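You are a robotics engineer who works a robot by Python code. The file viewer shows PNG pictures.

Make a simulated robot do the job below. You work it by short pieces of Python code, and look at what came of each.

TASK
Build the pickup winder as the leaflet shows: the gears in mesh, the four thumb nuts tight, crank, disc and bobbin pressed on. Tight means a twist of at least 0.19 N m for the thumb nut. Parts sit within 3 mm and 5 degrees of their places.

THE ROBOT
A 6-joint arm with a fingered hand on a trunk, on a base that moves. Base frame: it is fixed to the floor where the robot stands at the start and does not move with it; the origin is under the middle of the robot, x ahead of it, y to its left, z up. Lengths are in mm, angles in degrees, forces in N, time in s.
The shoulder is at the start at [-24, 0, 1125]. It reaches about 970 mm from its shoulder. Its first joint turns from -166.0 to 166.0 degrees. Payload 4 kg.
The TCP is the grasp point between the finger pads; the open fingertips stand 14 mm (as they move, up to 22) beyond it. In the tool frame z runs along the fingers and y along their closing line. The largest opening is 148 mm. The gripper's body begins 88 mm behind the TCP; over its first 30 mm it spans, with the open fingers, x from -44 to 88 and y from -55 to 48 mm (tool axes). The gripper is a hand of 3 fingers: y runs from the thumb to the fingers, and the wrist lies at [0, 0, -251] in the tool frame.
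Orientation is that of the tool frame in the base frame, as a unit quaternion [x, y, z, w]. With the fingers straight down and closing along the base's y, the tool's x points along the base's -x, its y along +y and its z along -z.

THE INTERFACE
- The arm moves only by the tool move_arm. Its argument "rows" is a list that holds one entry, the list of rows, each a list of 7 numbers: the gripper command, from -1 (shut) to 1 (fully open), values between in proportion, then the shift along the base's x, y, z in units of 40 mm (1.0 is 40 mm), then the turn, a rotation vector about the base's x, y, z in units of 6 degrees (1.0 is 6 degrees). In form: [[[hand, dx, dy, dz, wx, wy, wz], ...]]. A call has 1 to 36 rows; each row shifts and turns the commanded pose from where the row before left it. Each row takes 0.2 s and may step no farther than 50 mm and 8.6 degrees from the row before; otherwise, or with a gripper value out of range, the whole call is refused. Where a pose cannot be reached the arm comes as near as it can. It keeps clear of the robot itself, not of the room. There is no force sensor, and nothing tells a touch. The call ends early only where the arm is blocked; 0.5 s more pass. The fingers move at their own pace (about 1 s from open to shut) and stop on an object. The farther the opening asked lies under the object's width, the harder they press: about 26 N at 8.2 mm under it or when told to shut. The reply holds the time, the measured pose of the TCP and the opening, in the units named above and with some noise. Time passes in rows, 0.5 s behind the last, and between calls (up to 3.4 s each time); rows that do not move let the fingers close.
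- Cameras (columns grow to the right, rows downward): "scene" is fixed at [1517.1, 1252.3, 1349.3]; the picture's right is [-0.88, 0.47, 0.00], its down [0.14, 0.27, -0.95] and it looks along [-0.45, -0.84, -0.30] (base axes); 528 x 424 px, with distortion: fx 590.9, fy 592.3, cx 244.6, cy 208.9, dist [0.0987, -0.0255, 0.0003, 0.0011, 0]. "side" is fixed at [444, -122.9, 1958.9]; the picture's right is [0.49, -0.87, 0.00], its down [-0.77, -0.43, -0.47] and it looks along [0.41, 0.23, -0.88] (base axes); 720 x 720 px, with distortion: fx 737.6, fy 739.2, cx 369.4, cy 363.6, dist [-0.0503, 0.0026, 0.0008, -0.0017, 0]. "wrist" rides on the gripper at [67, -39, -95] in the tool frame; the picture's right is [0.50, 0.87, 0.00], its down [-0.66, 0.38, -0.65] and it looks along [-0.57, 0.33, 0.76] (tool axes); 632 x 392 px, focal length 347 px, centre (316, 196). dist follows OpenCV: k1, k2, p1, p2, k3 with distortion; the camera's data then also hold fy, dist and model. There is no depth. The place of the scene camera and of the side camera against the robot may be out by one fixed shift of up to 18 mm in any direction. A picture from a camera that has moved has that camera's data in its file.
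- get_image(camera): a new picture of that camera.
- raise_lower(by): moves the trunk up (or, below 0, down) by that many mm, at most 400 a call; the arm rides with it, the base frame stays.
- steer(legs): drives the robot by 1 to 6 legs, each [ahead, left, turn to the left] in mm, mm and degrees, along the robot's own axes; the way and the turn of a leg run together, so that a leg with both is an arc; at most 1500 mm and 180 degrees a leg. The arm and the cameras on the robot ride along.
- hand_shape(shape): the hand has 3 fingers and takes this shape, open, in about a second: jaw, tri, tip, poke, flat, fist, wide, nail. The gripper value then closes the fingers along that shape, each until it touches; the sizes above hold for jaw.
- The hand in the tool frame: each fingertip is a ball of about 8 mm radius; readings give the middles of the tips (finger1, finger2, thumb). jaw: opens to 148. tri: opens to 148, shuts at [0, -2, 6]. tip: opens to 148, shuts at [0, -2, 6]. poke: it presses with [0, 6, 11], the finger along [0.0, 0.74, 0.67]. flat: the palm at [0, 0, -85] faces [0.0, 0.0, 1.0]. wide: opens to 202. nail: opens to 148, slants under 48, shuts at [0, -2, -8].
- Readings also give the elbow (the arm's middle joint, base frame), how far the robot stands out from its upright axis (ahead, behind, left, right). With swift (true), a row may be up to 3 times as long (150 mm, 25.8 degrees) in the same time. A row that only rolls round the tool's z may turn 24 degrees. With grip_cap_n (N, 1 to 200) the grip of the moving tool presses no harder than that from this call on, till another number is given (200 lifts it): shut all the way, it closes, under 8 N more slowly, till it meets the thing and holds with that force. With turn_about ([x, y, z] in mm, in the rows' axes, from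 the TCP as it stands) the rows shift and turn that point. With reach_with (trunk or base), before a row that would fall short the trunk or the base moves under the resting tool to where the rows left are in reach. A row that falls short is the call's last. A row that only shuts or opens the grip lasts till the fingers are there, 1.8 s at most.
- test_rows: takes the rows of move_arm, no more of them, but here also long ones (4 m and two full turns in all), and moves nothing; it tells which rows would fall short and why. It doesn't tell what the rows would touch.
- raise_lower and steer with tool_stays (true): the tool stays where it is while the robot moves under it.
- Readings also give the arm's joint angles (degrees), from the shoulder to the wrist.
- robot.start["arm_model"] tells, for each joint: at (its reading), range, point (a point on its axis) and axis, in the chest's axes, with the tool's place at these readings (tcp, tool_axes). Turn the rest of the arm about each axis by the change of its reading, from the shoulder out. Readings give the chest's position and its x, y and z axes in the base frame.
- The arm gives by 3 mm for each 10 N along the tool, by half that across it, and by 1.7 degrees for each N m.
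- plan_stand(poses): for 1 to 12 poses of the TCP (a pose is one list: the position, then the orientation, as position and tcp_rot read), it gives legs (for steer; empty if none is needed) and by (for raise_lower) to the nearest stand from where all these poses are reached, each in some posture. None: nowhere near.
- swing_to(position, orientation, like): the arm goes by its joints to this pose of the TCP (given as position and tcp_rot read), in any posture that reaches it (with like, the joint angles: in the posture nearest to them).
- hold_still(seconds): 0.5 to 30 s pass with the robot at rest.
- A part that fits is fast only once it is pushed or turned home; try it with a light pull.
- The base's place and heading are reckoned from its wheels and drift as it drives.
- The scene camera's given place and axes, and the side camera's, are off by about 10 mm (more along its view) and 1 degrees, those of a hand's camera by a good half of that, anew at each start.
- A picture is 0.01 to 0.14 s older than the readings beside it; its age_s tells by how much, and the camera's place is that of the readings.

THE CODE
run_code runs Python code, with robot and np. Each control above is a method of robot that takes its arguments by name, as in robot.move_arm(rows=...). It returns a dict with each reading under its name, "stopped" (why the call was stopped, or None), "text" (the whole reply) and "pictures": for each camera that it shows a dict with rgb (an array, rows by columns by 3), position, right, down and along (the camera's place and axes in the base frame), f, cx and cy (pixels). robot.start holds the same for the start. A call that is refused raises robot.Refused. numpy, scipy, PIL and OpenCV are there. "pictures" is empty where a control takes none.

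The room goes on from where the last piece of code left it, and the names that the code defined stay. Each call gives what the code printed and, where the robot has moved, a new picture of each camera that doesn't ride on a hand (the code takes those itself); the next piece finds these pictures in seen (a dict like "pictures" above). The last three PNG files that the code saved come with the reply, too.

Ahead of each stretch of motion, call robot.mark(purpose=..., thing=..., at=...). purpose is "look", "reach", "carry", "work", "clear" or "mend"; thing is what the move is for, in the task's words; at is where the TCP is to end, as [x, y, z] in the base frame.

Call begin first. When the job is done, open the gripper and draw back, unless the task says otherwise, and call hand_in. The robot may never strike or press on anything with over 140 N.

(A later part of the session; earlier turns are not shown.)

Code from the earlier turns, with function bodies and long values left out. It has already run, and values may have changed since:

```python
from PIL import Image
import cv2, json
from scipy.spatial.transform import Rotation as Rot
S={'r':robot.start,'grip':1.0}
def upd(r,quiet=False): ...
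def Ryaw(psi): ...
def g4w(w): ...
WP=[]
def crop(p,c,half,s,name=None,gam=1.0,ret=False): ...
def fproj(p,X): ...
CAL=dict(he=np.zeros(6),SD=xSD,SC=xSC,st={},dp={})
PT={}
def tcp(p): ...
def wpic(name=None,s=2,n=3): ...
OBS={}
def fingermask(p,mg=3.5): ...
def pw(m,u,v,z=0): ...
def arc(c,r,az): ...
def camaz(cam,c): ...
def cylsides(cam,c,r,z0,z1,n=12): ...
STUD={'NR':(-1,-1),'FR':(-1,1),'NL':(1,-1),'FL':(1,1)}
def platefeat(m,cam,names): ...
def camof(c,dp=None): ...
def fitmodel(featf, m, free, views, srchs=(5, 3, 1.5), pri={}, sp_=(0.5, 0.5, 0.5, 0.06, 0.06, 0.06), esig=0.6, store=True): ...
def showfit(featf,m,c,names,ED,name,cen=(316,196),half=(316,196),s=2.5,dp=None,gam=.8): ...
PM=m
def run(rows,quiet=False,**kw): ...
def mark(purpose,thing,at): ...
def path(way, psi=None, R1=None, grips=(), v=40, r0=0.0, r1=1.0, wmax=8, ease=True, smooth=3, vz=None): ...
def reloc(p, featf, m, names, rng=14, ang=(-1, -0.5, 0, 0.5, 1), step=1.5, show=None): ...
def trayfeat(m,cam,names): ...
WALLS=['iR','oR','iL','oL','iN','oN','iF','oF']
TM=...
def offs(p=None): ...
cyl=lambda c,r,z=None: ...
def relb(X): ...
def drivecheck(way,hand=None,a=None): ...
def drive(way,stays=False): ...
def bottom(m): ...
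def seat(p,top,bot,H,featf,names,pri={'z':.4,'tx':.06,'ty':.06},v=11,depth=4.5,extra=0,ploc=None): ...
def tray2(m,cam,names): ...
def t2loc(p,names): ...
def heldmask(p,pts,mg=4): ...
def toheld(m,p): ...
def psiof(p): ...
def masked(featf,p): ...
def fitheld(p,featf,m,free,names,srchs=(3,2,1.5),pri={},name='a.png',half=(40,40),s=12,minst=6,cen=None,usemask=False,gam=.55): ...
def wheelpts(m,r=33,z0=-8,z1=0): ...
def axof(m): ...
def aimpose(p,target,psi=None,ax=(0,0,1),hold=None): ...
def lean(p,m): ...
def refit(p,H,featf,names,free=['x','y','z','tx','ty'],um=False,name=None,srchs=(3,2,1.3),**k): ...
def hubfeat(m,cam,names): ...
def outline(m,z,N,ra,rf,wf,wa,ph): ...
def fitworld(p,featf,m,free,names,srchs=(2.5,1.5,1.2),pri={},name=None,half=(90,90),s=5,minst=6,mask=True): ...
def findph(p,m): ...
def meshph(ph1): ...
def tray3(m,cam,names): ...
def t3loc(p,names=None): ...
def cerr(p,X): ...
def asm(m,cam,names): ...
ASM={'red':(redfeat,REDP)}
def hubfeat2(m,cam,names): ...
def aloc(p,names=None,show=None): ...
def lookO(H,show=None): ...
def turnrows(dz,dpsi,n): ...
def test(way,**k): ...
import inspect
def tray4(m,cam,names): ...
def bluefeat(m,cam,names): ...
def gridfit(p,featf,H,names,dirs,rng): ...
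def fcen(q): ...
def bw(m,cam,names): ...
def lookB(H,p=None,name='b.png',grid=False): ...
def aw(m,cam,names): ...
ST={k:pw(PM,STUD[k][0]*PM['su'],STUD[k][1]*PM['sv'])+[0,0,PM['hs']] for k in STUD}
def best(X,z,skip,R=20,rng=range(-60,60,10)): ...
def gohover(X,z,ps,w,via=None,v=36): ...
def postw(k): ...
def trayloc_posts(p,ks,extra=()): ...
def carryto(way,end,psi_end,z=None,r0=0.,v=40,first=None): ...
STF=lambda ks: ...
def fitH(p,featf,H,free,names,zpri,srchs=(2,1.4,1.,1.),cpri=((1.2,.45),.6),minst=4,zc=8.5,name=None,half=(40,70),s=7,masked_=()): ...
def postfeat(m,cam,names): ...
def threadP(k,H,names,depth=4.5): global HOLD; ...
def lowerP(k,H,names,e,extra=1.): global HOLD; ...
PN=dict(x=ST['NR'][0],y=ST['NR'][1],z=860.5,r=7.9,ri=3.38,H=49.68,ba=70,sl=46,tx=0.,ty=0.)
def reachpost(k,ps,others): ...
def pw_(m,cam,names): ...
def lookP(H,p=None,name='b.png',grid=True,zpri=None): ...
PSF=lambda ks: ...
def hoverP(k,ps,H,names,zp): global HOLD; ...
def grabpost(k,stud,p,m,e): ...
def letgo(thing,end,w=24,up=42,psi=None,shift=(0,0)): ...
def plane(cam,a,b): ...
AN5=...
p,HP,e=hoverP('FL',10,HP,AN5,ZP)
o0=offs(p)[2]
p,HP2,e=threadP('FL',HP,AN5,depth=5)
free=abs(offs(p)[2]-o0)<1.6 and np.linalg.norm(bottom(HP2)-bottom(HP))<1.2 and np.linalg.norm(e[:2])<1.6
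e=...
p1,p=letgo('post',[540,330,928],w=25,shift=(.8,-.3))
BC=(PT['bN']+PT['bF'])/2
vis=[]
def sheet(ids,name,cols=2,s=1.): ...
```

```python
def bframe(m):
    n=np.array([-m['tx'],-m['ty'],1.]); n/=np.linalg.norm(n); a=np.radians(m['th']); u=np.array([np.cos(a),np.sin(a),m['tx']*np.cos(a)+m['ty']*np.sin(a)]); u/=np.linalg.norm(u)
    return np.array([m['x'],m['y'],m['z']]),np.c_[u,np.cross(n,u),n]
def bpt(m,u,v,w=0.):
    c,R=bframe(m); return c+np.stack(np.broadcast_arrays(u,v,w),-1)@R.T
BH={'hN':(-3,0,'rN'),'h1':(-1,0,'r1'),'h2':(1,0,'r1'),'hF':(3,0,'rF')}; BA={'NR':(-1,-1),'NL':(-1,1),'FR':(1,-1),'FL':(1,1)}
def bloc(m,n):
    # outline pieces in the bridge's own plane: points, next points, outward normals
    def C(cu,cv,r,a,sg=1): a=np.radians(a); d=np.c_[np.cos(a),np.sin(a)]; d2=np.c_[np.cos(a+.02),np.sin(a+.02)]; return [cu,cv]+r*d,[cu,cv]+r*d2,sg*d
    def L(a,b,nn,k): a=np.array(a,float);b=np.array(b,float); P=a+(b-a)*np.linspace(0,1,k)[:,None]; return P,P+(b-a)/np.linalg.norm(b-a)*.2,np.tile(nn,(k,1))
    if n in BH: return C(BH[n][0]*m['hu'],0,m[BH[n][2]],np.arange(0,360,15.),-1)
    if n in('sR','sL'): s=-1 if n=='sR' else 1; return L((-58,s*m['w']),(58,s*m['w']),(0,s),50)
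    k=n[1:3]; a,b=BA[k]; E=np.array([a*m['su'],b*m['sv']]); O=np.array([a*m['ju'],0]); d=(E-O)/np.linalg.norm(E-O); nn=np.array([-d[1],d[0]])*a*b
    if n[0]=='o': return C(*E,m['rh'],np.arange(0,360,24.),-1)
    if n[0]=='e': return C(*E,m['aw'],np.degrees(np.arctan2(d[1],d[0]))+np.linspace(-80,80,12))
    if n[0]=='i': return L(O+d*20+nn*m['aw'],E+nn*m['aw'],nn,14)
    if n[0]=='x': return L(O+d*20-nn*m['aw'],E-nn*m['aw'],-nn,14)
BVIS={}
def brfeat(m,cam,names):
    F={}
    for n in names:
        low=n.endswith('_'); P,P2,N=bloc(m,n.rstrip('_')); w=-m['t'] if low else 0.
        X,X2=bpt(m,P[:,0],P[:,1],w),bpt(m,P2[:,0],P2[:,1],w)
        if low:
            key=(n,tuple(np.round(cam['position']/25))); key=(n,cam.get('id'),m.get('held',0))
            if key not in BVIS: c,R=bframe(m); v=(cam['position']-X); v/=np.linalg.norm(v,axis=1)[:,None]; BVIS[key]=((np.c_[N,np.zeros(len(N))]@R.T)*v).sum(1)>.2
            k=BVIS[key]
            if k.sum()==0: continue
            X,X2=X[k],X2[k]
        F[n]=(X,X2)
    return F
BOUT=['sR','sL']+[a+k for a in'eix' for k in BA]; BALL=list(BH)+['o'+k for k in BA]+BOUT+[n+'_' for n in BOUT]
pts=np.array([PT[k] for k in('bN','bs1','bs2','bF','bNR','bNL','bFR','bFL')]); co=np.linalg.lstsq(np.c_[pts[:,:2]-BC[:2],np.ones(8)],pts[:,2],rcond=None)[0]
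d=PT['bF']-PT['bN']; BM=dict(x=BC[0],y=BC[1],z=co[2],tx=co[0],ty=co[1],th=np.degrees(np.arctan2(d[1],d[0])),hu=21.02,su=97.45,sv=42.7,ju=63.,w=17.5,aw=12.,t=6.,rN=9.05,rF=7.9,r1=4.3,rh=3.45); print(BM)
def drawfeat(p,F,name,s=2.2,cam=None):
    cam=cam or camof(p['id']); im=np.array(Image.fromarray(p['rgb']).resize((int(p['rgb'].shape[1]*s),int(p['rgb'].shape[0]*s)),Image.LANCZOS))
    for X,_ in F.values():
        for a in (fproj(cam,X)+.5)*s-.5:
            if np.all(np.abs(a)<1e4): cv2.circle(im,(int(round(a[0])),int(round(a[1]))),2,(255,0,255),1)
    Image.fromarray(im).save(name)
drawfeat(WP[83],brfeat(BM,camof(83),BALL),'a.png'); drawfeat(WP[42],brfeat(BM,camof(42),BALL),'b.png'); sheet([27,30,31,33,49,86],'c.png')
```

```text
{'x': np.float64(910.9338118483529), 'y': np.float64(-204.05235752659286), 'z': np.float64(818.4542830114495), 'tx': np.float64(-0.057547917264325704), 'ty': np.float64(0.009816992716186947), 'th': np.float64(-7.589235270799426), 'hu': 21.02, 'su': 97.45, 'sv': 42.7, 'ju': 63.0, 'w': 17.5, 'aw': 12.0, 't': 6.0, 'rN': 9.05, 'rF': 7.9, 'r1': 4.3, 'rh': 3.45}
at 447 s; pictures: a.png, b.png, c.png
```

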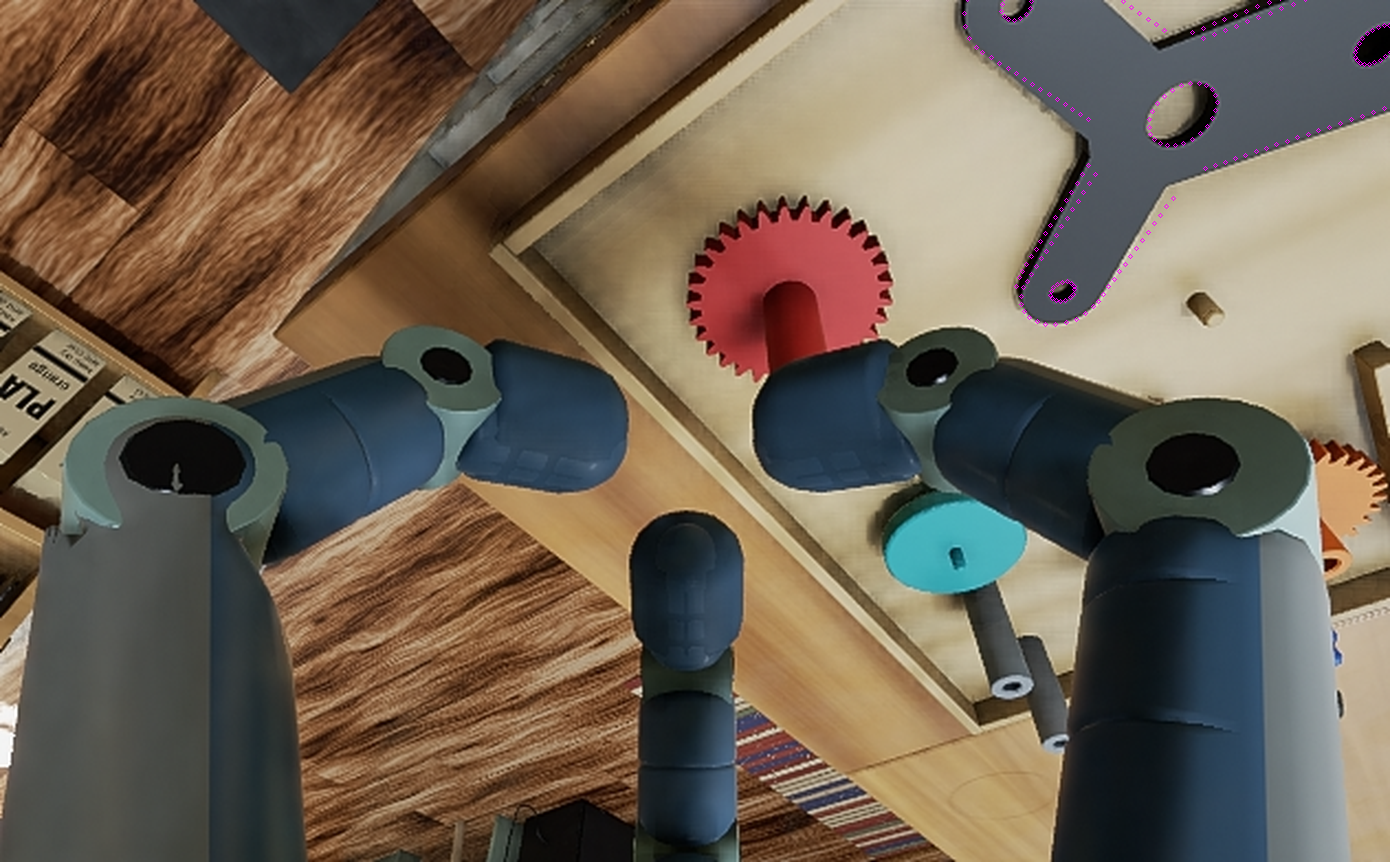

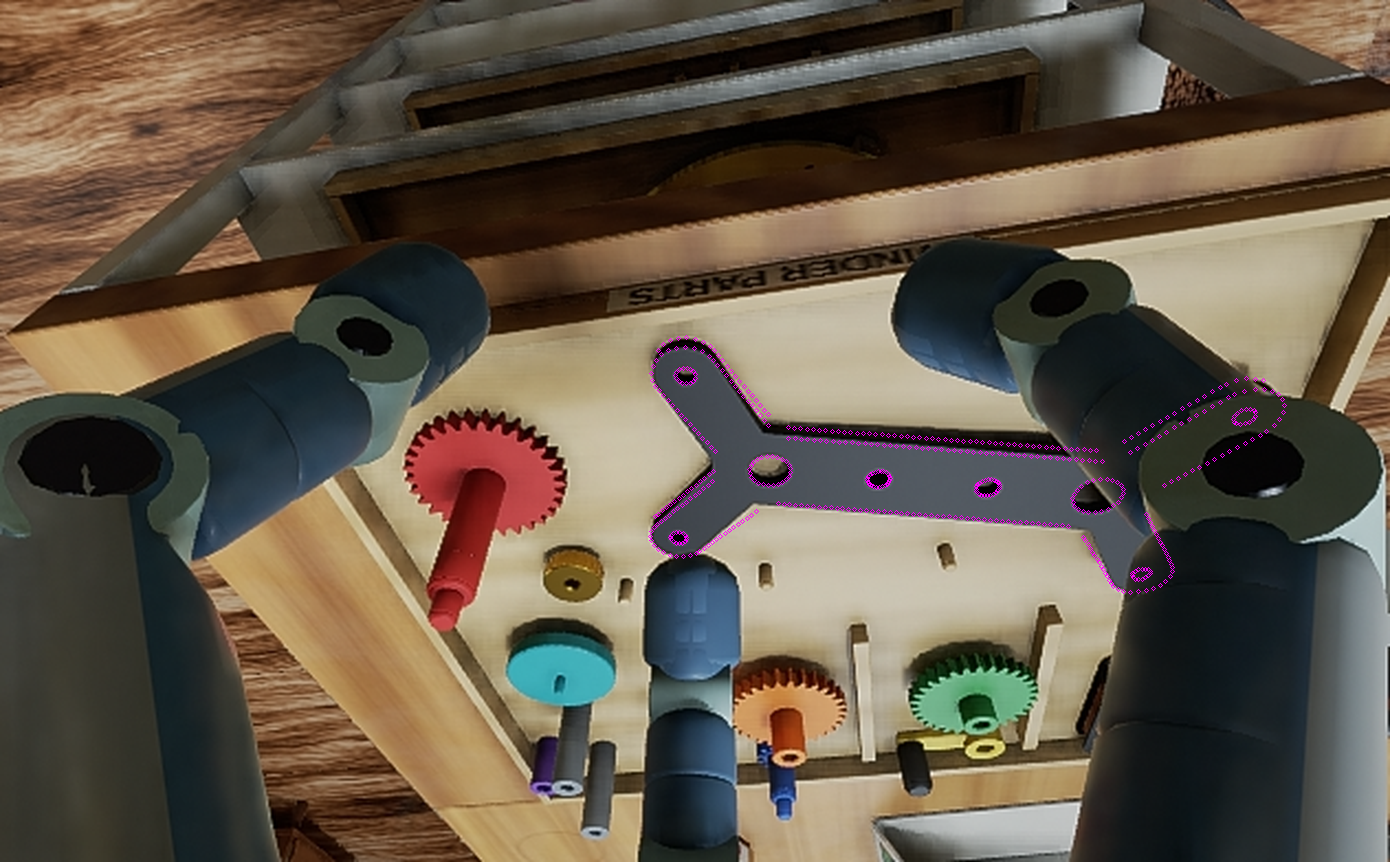

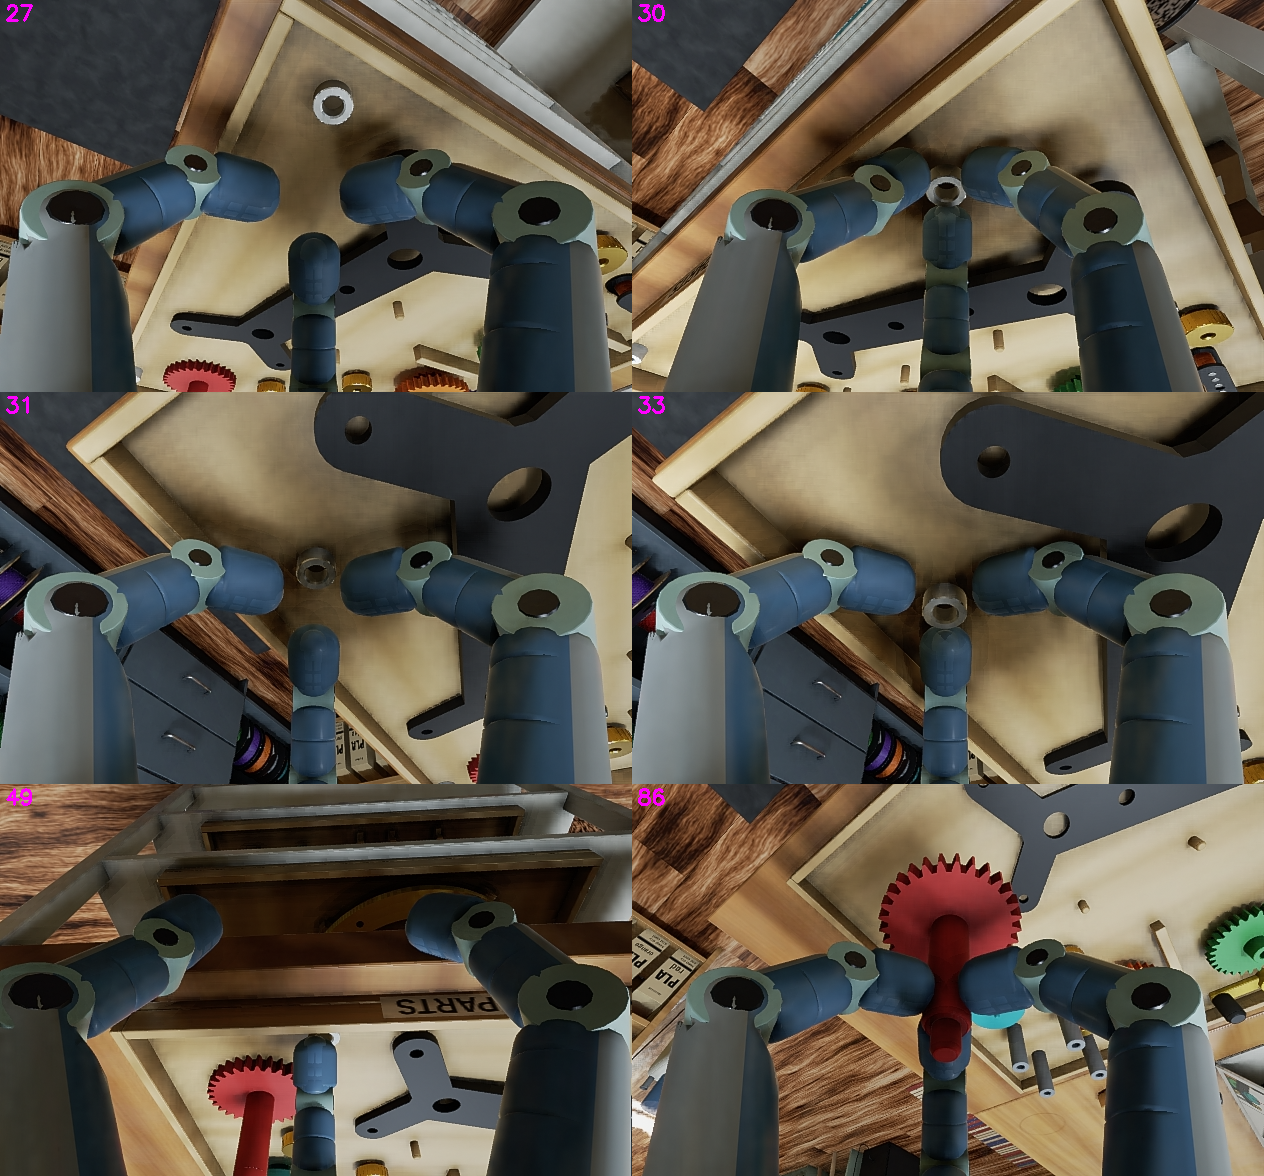

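```python
def brt(m,cam,names):
    F=brfeat(m,cam,[n for n in names if n not in WALLS]); F.update(trayfeat(TM,cam,[n for n in names if n in WALLS])); return F
ids=[27,30,31,32,33,42,49,50,51,83,84,86]
m=dict(BM,ju=66.5,aw=11.8)
V={i:BALL+WALLS for i in ids}
free=['x','y','z','tx','ty','th','hu','su','sv','ju','w','aw','t','rN','rF','r1','rh']
m,ED,dps=fitmodel(brt,m,free,V,srchs=(3,2,1.3),pri={'tx':.05,'ty':.05,'t':.5},sp_=(.8,.8,.7,.06,.06,.08),store=False); print({k:round(float(v),3) for k,v in m.items()}); BM=m
drawfeat(WP[83],brfeat(BM,camof(83,dps[83]),BALL),'a.png',cam=camof(83,dps[83])); drawfeat(WP[31],brfeat(BM,camof(31,dps[31]),BALL),'b.png',cam=camof(31,dps[31]))
```

```text
27 n 360 med 0.15 dp [ 0.62  0.34 -0.66  0.    0.04 -0.04]
30 n 272 med 0.18 dp [-1.82  0.29  0.2  -0.05  0.   -0.08]
31 n 247 med 0.13 dp [ 0.67  0.35 -0.17  0.03  0.01 -0.1 ]
32 n 209 med 0.16 dp [ 0.98  0.44 -0.31  0.04  0.06 -0.07]
33 n 196 med 0.19 dp [-0.01  0.5  -0.32  0.05  0.05 -0.04]
42 n 542 med 0.16 dp [ 0.87  0.1  -0.46  0.03  0.01  0.11]
49 n 288 med 0.16 dp [ 0.62 -0.24 -0.47 -0.03 -0.    0.07]
50 n 275 med 0.17 dp [ 0.98 -0.    0.3   0.03  0.02 -0.01]
51 n 261 med 0.14 dp [ 0.65 -0.44 -0.42 -0.01  0.02  0.01]
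83 n 345 med 0.11 dp [ 0.02  0.3  -0.77  0.01 -0.04  0.01]
84 n 198 med 0.12 dp [ 0.58 -0.49 -0.57 -0.   -0.04  0.05]
86 n 280 med 0.11 dp [ 1.11 -0.59 -0.7   0.04 -0.02  0.04]
{'x': 911.509, 'y': -203.757, 'z': 818.04, 'tx': -0.058, 'ty': 0.007, 'th': -7.559, 'hu': 20.968, 'su': 97.012, 'sv': 42.699, 'ju': 69.239, 'w': 18.908, 'aw': 11.907, 't': 5.713, 'rN': 9.186, 'rF': 8.059, 'r1': 4.373, 'rh': 3.511}
at 447 s; pictures: a.png, b.png
```

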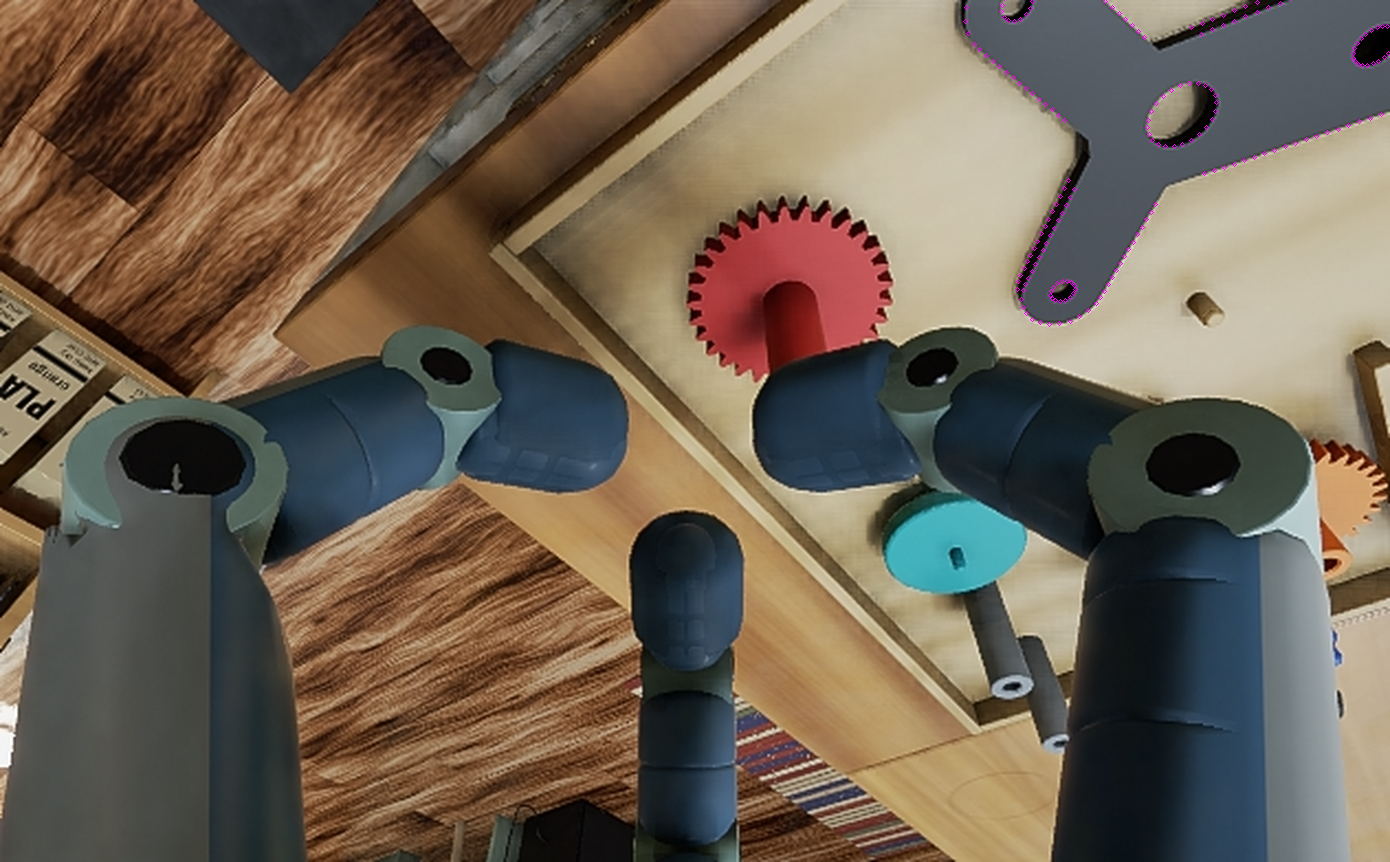

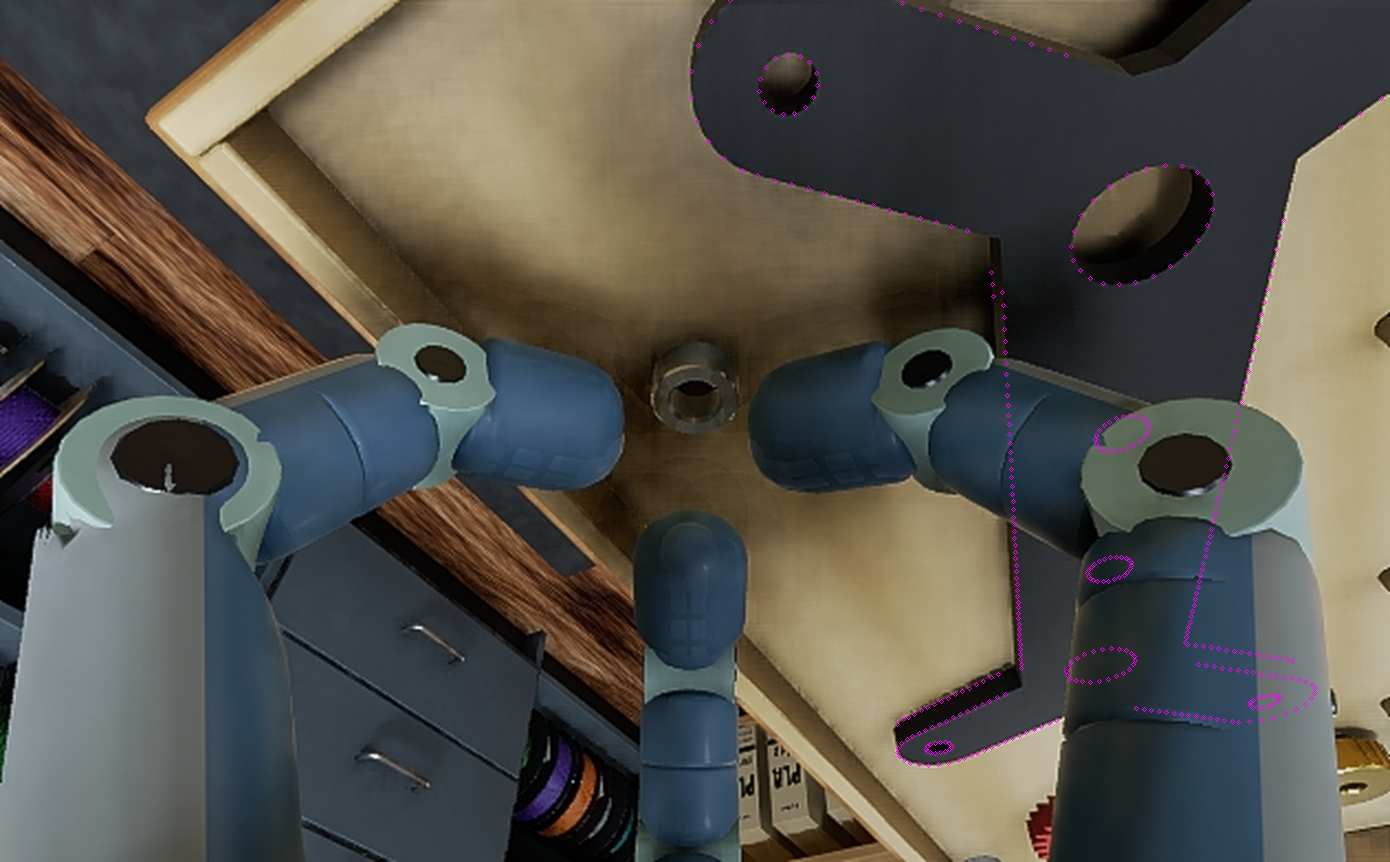

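```python
for way in([(365,-520,50)],[(360,-515,46)],[(350,-510,48)]): drivecheck(way); print(np.hypot(911-way[0][0],-195-way[0][1]))
# plate refinement: studs one by one
def pl2(m,cam,names):
    F={}
    for n in names:
        if n[0]=='s' and n[1:3] in STUD:
            k=n[1:3]; c=np.array([m[k+'x'],m[k+'y'],PM['z']]); az,_=camaz(cam,c)
            if n[-1]=='s': F[n]=cylsides(cam,c,PM['rs'],c[2]+2,c[2]+50,14)
            if n[-1]=='b': F[n]=arc(c,PM['rs'],az+np.linspace(-70,70,10))
            if n[-1]=='t': F[n]=arc(c+[0,0,m['hs']],m['rt'],np.arange(0,360,24.))
        elif n[0]=='p': k=n[1:3]; F[n]=postfeat(dict(PN,x=m[k+'x'],y=m[k+'y'],z=m['zp']),cam,[n[4:]])[n[4:]]
        elif n[0]=='e': F.update(platefeat(dict(PM,a=m['a'],b=m['b']),cam,[n]))
        else:
            k,w=n.split('.'); F[n]=ASM[k][0](dict(ASM[k][1],x=m[k+'x'],y=m[k+'y'],z=m[k+'z'],ph=m[k+'ph']),cam,[w])[w]
    return F
m=dict(hs=65.3,rt=2.15,zp=860.8,a=PM['a'],b=PM['b'])
for k in ST: m[k+'x'],m[k+'y']=ST[k][:2]
for k in('red','or','gr','bl'):
    for w in('x','y','z','ph'): m[k+w]=ASM[k][1][w]
E4=['eN','eF','eL','eR']; GF=['red.teeth','red.foot','red.shaft','red.top','or.teeth','or.foot','gr.teeth','gr.foot','gr.top','bl.teeth','bl.shaft','bl.top']; TT=lambda ks:['s'+k+'t' for k in ks]
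V={124:E4+['gr.teeth','gr.foot','gr.top']+STF(['NL','FL']),125:E4+GF[6:]+STF(['NL','FL']),132:E4+GF[:2]+GF[6:]+STF(['NR','FR','FL']),136:E4+GF+PSF(['NR'])+STF(['FR','FL']),142:E4+GF[:2]+GF[6:]+PSF(['NR'])+TT(['NR'])+STF(['FR','FL','NL']),
 151:E4+GF+STF(['NL'])+TT(['FR']),152:E4+GF+STF(['NL','FL']),157:E4+GF+PSF(['NL'])+TT(['NL']),162:E4+GF+PSF(['NL'])+TT(['NL']),163:E4+GF[6:]+STF(['FL']),166:E4+GF[6:]+TT(['NL'])+['pFL.bot','pFL.sides'],167:E4+GF+['pNL.bot','pNL.sides','pFL.sides']}
m2,ED,dps=fitmodel(pl2,m,list(m),V,srchs=(2.5,1.5,1.2),pri={'rt':.2,'a':.3,'b':.3},sp_=(1,1,1,.07,.07,.1),store=False)
print({k:round(float(v),2) for k,v in m2.items()})
def puv(X): d=np.array(X[:2])-[PM['x'],PM['y']]; a=np.radians(PM['th']); return np.round([-d[0]*np.sin(a)+d[1]*np.cos(a),d[0]*np.cos(a)+d[1]*np.sin(a)],2)
for k in list(ST)+['red','or','gr','bl']: print(k,puv((m2[k+'x'],m2[k+'y'])))
```

```text
legs [[-218.0, -425.0, -3.0]] box gaps bin/cart/table [[-63, 82, 65]] round cart 458 | hand-leaflet 109 hand ends [ 755. -123.  928.] min y -520
635.4061693121968
legs [[-202.0, -426.0, -7.0]] box gaps bin/cart/table [[-62, 84, 64]] round cart 460 | hand-leaflet 99 hand ends [ 777. -147.  928.] min y -515
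637.1820775885021
legs [[-212.0, -411.0, -5.0]] box gaps bin/cart/table [[-62, 85, 64]] round cart 467 | hand-leaflet 108 hand ends [ 754. -127.  928.] min y -510
643.386353601007
124 n 233 med 0.21 dp [ 0.47 -0.91  0.71 -0.04  0.02  0.06]
125 n 346 med 0.21 dp [ 0.43 -0.67  1.01 -0.02  0.01  0.05]
132 n 533 med 0.18 dp [ 0.02  0.1   0.09  0.03  0.01 -0.13]
136 n 539 med 0.16 dp [-0.18 -0.2   0.59  0.01 -0.01 -0.08]
142 n 561 med 0.15 dp [-0.95  0.37  0.06 -0.07  0.02 -0.09]
151 n 549 med 0.17 dp [-1.03 -0.03  0.4  -0.07 -0.01  0.11]
152 n 417 med 0.17 dp [-0.77 -0.04  0.39 -0.03  0.04  0.04]
157 n 655 med 0.18 dp [-1.33  0.43  0.7  -0.09  0.03  0.05]
162 n 547 med 0.18 dp [-0.04 -0.33  0.19 -0.05 -0.03  0.05]
163 n 146 med 0.16 dp [-0.01  0.22  0.39 -0.    0.05  0.04]
166 n 227 med 0.23 dp [ 0.11 -0.5   0.27  0.01  0.    0.12]
167 n 539 med 0.16 dp [-0.37  0.08  0.08 -0.06 -0.02  0.05]
{'hs': 65.16, 'rt': 2.01, 'zp': 860.4, 'a': 117.04, 'b': 58.69, 'NRx': 558.78, 'NRy': 193.43, 'FRx': 644.11, 'FRy': 199.71, 'NLx': 543.12, 'NLy': 388.23, 'FLx': 628.81, 'FLy': 394.68, 'redx': 598.95, 'redy': 230.49, 'redz': 826.89, 'redph': 8.0, 'orx': 595.58, 'ory': 273.0, 'orz': 836.86, 'orph': 5.38, 'grx': 591.97, 'gry': 314.71, 'grz': 846.87, 'grph': 16.41, 'blx': 588.71, 'bly': 356.9, 'blz': 848.95, 'blph': 5.41}
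NR [-97.07 -42.9 ]
FR [-97.7   42.66]
NL [ 98.36 -42.76]
FL [97.87 43.16]
red [-63.37   0.14]
or [-20.73   0.21]
gr [21.14 -0.02]
bl [63.45  0.14]
at 447 s; pictures: none, as the robot has not moved
```

```python
for k in('red','or','gr','bl'):
    for w in('x','y','z','ph'): ASM[k][1][w]=m2[k+w]
Sx=np.array([[m2[k+'x'],m2[k+'y']] for k in('NR','FR','NL','FL')]); cen=Sx.mean(0); dv=(Sx[2]+Sx[3]-Sx[0]-Sx[1])/2; du=(Sx[1]+Sx[3]-Sx[0]-Sx[2])/2
thp=(np.degrees(np.arctan2(dv[1],dv[0]))-90)*.84+np.degrees(np.arctan2(du[1],du[0]))*.16; print(cen,thp,np.linalg.norm(dv)/2,np.linalg.norm(du)/2)
PM0=dict(PM); PM.update(x=cen[0],y=(cen[1]+PM['y'])/2+.05,th=(thp+PM['th'])/2,su=97.7,sv=42.85,hs=65.2,a=117.,b=58.7,u0=-63.3,u1=-21.1,u2=21.1,u3=63.3)
ST={k:pw(PM,STUD[k][0]*PM['su'],STUD[k][1]*PM['sv'])+[0,0,PM['hs']] for k in STUD}; print(ST,PM['th'])
for k in ST: ASM['p'+k][1].update(x=m2[k+'x'],y=m2[k+'y'],z=860.5)
way=[(362,-520,56)]; drivecheck(way)
GP=bpt(BM,-8.,9.7); print(GP)
mark('reach','bridge',[GP[0],GP[1],822])
drive(way); p=wpic('a.png')
```

```text
[593.7  294.02] 4.4959350245400875 97.74957073390168 42.8712793346916
{'NR': array([558.77, 193.08, 876.19]), 'FR': array([644.19, 199.9 , 876.19]), 'NL': array([543.21, 387.86, 876.19]), 'FL': array([628.64, 394.68, 876.19])} 4.565335767394934
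legs [[-242.0, -411.0, 3.0]] box gaps bin/cart/table [[-64, 74, 66]] round cart 460 | hand-leaflet 131 hand ends [708. -85. 928.] min y -520
[ 904.87 -193.09  818.5 ]
legs [[-242.0, -411.0, 3.0]] box gaps bin/cart/table [[-64, 74, 66]] round cart 460 | hand-leaflet 131 hand ends [708. -85. 928.] min y -520
t 451.6 pos [735.1, -107.3, 929.1] yaw/tilt [11.71  0.31  0.38] w 25.0 j [4.4, 36.2, 0.0, 85.3, 1.4, 50.9, -52.5] base [379.8, -531.0, 54.7]  
base [ 372.25 -525.02   57.31] cp [707.92 -85.6  929.1 ] psi cmd [14.31  0.12  0.72]
pic 168 tcp [707.99 -86.39 929.57] cmd [707.92 -85.6  929.1 ]
at 452 s; pictures: scene, side, a.png
```

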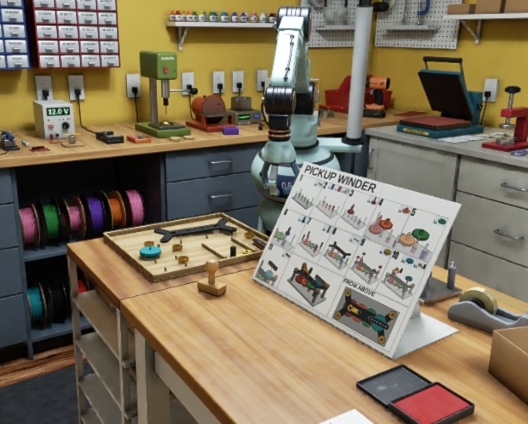

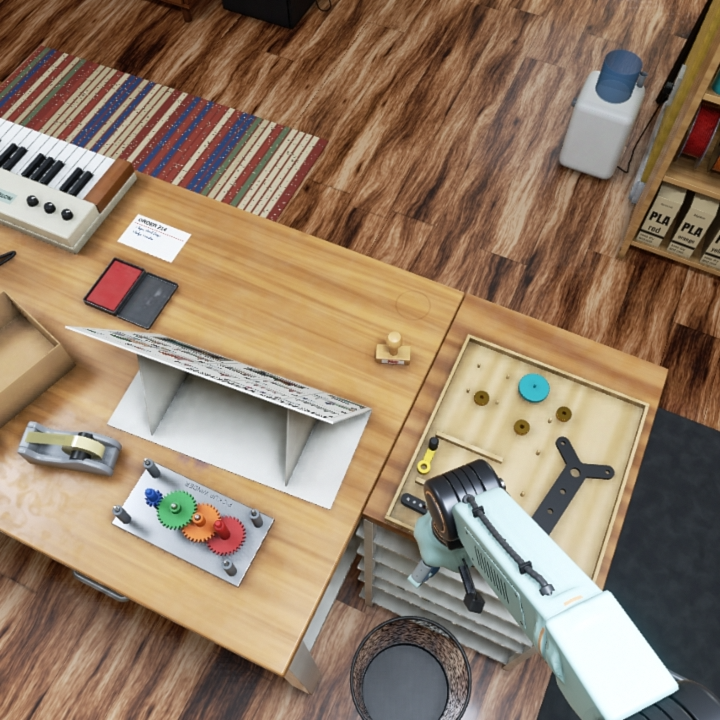

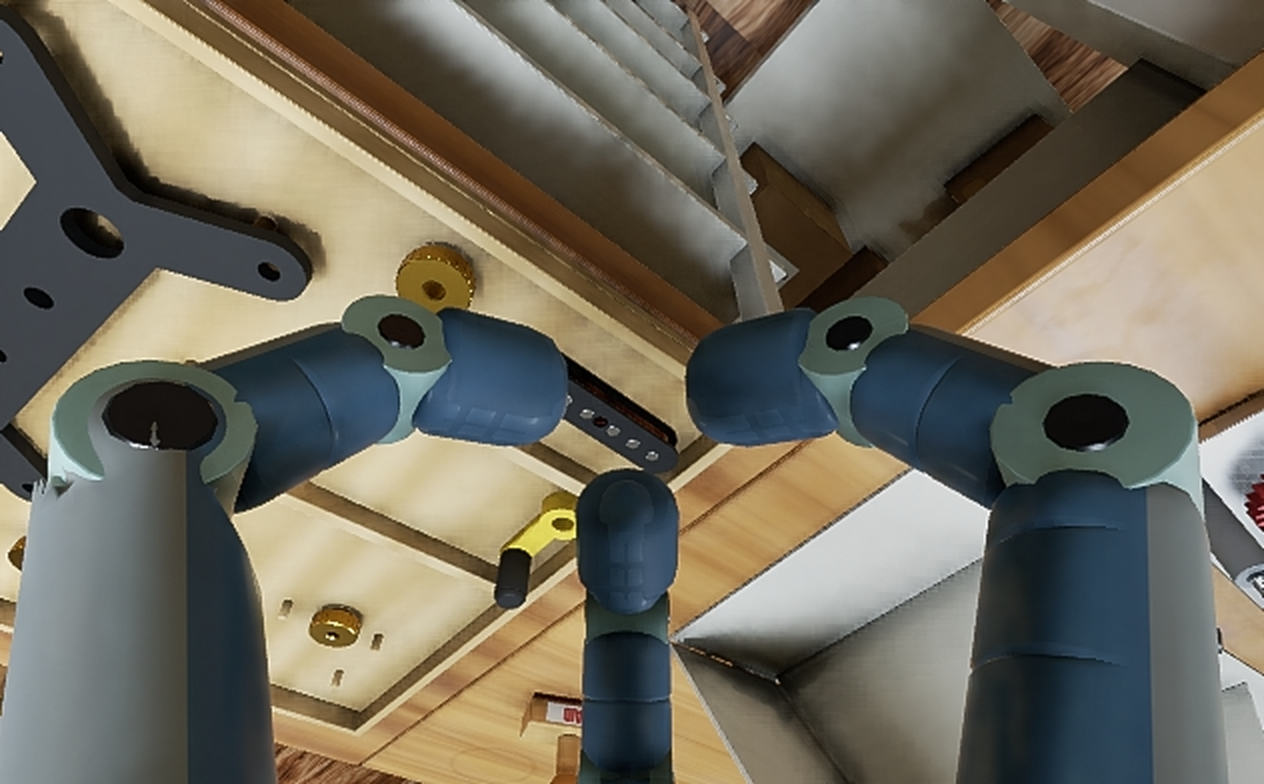

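```python
reloc(p,brt,BM,BALL+WALLS,rng=14,show='b.png'); S['cp']=tcp(p)[0]
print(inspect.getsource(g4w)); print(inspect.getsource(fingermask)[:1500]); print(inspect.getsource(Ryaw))
```

```text
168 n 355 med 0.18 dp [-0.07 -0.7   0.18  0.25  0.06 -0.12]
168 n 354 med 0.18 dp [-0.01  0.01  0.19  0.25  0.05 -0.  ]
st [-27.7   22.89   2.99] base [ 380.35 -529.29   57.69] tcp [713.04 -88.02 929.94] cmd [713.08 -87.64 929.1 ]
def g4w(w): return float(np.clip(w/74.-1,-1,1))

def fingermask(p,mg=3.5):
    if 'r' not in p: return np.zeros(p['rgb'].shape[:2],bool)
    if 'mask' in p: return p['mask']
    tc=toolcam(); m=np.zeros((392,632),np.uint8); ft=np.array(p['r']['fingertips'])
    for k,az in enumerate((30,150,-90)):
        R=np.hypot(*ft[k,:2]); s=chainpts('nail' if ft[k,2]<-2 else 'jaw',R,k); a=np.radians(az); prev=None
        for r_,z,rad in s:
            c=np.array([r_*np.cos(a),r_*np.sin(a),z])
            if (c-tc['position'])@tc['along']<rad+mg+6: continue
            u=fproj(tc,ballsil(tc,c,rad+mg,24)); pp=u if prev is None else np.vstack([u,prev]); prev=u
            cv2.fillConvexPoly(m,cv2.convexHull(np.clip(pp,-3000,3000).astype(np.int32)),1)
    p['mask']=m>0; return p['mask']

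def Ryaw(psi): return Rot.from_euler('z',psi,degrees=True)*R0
at 452 s; pictures: b.png
```

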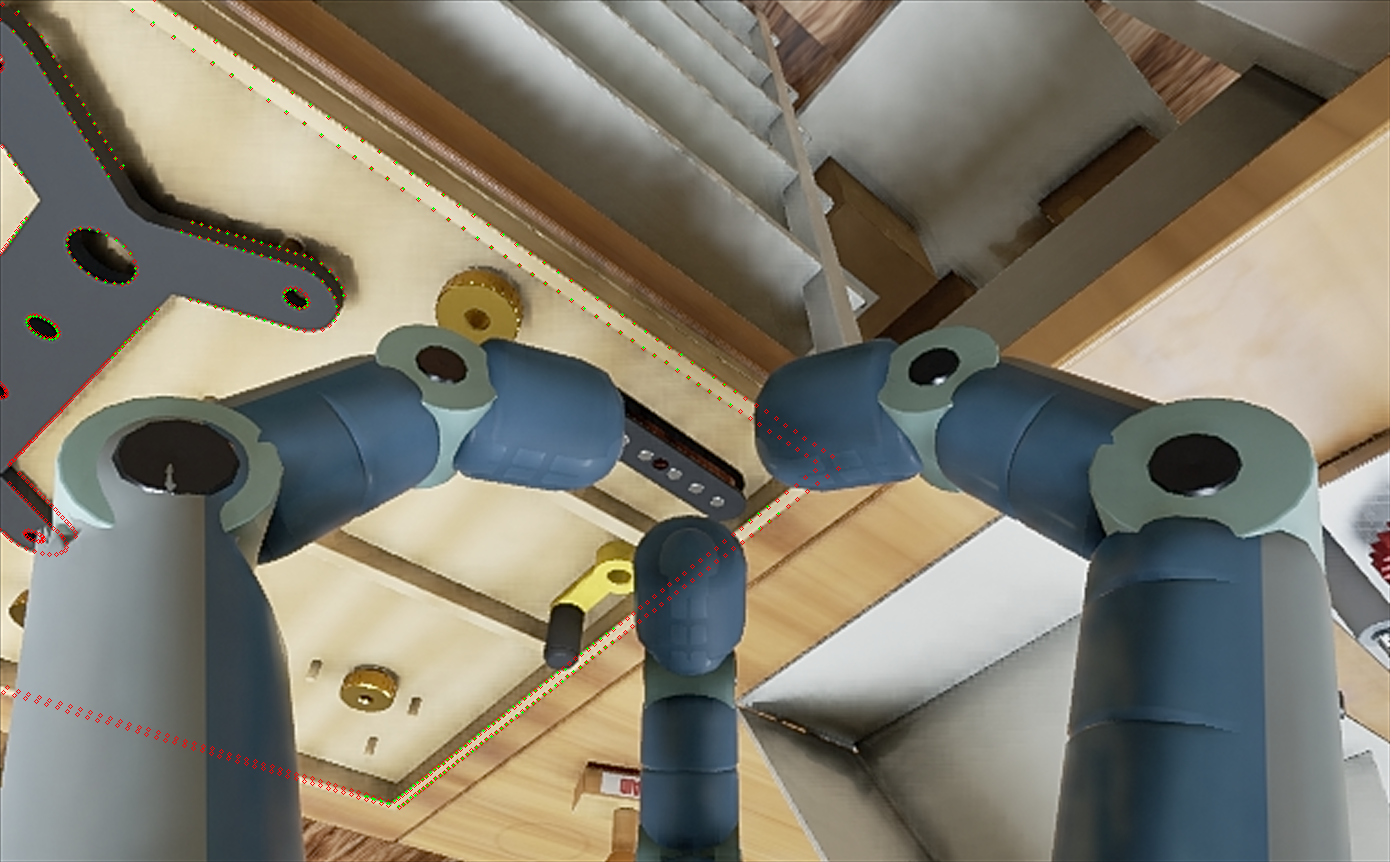

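```python
r=robot.hand_shape(shape='jaw'); upd(r); S['grip']=1.
def Rtilt(psi,n):
    n=np.array(n,float); n/=np.linalg.norm(n); v=np.cross([0,0,1.],n); s=np.linalg.norm(v); return Rot.from_rotvec(v*(np.arcsin(s)/max(s,1e-12)))*Ryaw(psi)
RG=Rtilt(BM['th'],(.0385,-.005,1))
G=np.array([GP[0]+.15,GP[1],821.7])
run(path([[G[0]-40,G[1]+22,900],G+[1.2,0,40],G+[.8,0,22]],R1=RG,grips=[(0,80)],v=38,r1=.8))
p=wpic('a.png')
_,ED,_=fitmodel(brt,BM,[],{p['id']:BALL+WALLS},srchs=(3,2,1.3),sp_=(1,1,.7,.06,.06,.1)); showfit(brt,BM,p['id'],BALL+WALLS,ED[p['id']],'a.png',s=2.2); print(tcp(p)[0],offs(p),psiof(p),p['r']['fingertips'])
```

```text
t 452.5 pos [735.4, -108.6, 930.4] yaw/tilt [11.71  0.31  0.38] w 144.7 j [4.4, 36.2, 0.0, 85.3, 1.3, 50.9, -52.5] base [379.9, -531.2, 54.7]  
t 454.8 pos [921.0, -223.9, 845.3] yaw/tilt [-10.44   0.42   2.03] w 79.5 j [24.3, 55.5, 0.0, 63.1, 5.4, 56.2, -52.3] base [379.9, -531.2, 54.7]  
pic 169 tcp [ 904.25 -195.09  844.38] cmd [ 905.82 -193.09  843.7 ]
169 n 218 med 0.20 dp [ 0.11  2.6  -1.4  -0.01  0.07 -0.03]
[ 904.12 -192.54  842.89] [-1.7   0.55 -0.81] -7.440145677822954 [[42.3, 23.8, 5.6], [-41.4, 24.2, 6.2], [-0.1, -47.2, 6.3]]
at 455 s; pictures: scene, side, a.png
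```

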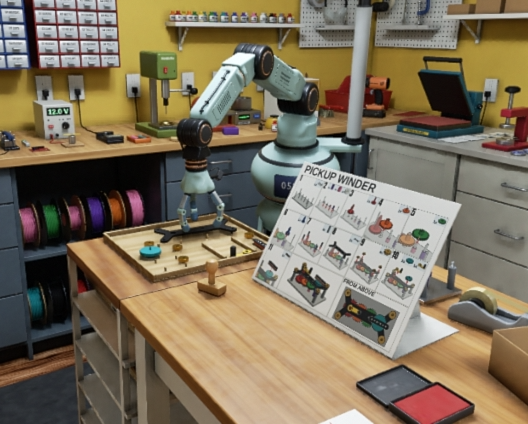

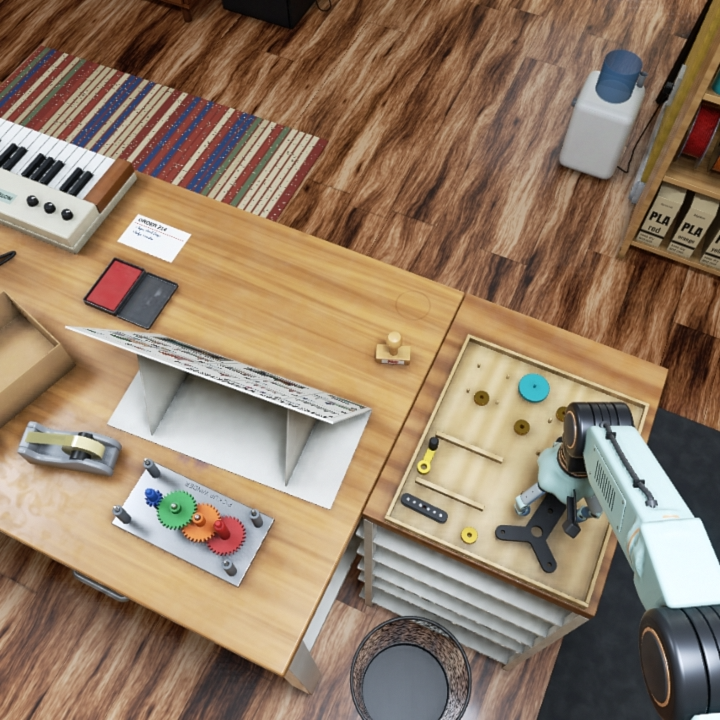

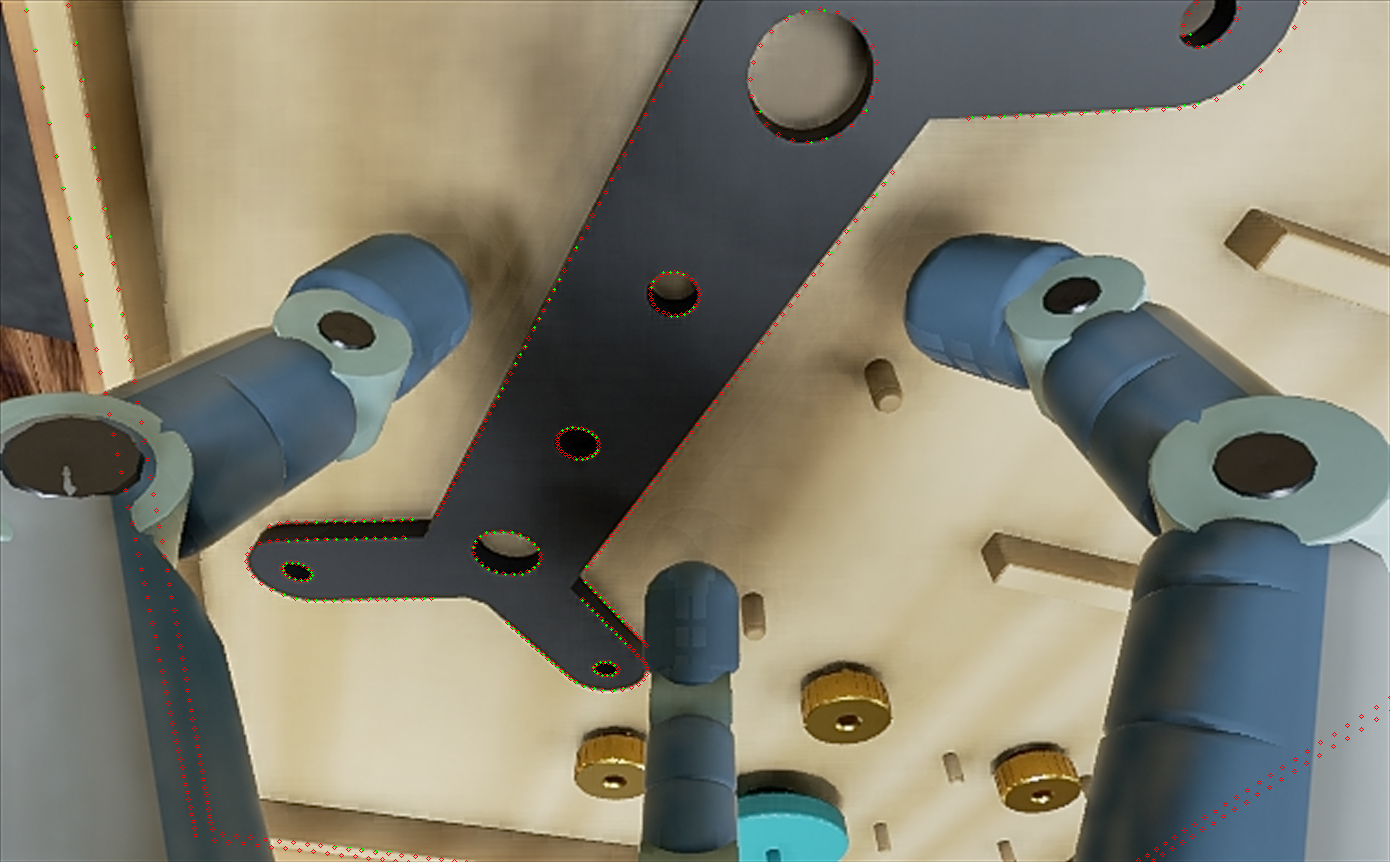

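```python
V={i:BALL+WALLS for i in [31,33,42,49,83,84,86,168,169]}
m,ED,dps=fitmodel(brt,dict(BM,w=18.6),free,V,srchs=(3.5,2.5,1.5,1.2),pri={'tx':.05,'ty':.05,'t':.5},sp_=(1.2,1.2,.9,.08,.08,.1),store=False); print({k:round(float(v),3) for k,v in m.items()})
BM=m; CAL['dp'][169]=dps[169]; showfit(brt,BM,169,BALL+WALLS,ED[169],'a.png',s=2.2); print(tcp(p)[0],offs(p),psiof(p))
Image.fromarray(crop(p,(300,110),(130,110),5,gam=.55)[0]).save('b.png')
```

```text
31 n 250 med 0.13 dp [ 0.68  0.27 -0.05  0.08  0.   -0.11]
33 n 192 med 0.20 dp [ 0.01  0.43 -0.14  0.12  0.05 -0.05]
42 n 542 med 0.16 dp [ 1.3   0.07 -0.33  0.02  0.07  0.14]
49 n 288 med 0.17 dp [ 0.9  -0.22 -0.56 -0.01  0.05  0.1 ]
83 n 342 med 0.10 dp [ 0.12  0.35 -0.91  0.01 -0.03  0.01]
84 n 197 med 0.12 dp [ 0.68 -0.48 -0.67  0.   -0.03  0.05]
86 n 275 med 0.10 dp [ 1.41 -0.68 -0.86  0.07  0.01  0.04]
168 n 350 med 0.13 dp [-0.04  0.05  0.49  0.2   0.07  0.01]
169 n 361 med 0.15 dp [-0.29  3.   -0.89  0.02  0.05 -0.13]
{'x': 911.544, 'y': -203.852, 'z': 818.301, 'tx': -0.059, 'ty': 0.009, 'th': -7.562, 'hu': 21.012, 'su': 97.122, 'sv': 42.623, 'ju': 69.379, 'w': 18.906, 'aw': 11.88, 't': 5.693, 'rN': 9.162, 'rF': 8.105, 'r1': 4.504, 'rh': 3.531}
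[ 903.79 -192.26  843.43] [-2.03  0.83 -0.27] -7.541931105494349
Traceback (most recent call last):
  File "code221", line 4, in <module>
    Image.fromarray(crop(p,(300,110),(130,110),5,gam=.55)[0]).save('b.png')
    ~~~~~~~~~~~~~~~^^^^^^^^^^^^^^^^^^^^^^^^^^^^^^^^^^^^^^^^^^
AttributeError: 'int' object has no attribute '__array_interface__'
at 455 s; pictures: a.png
```

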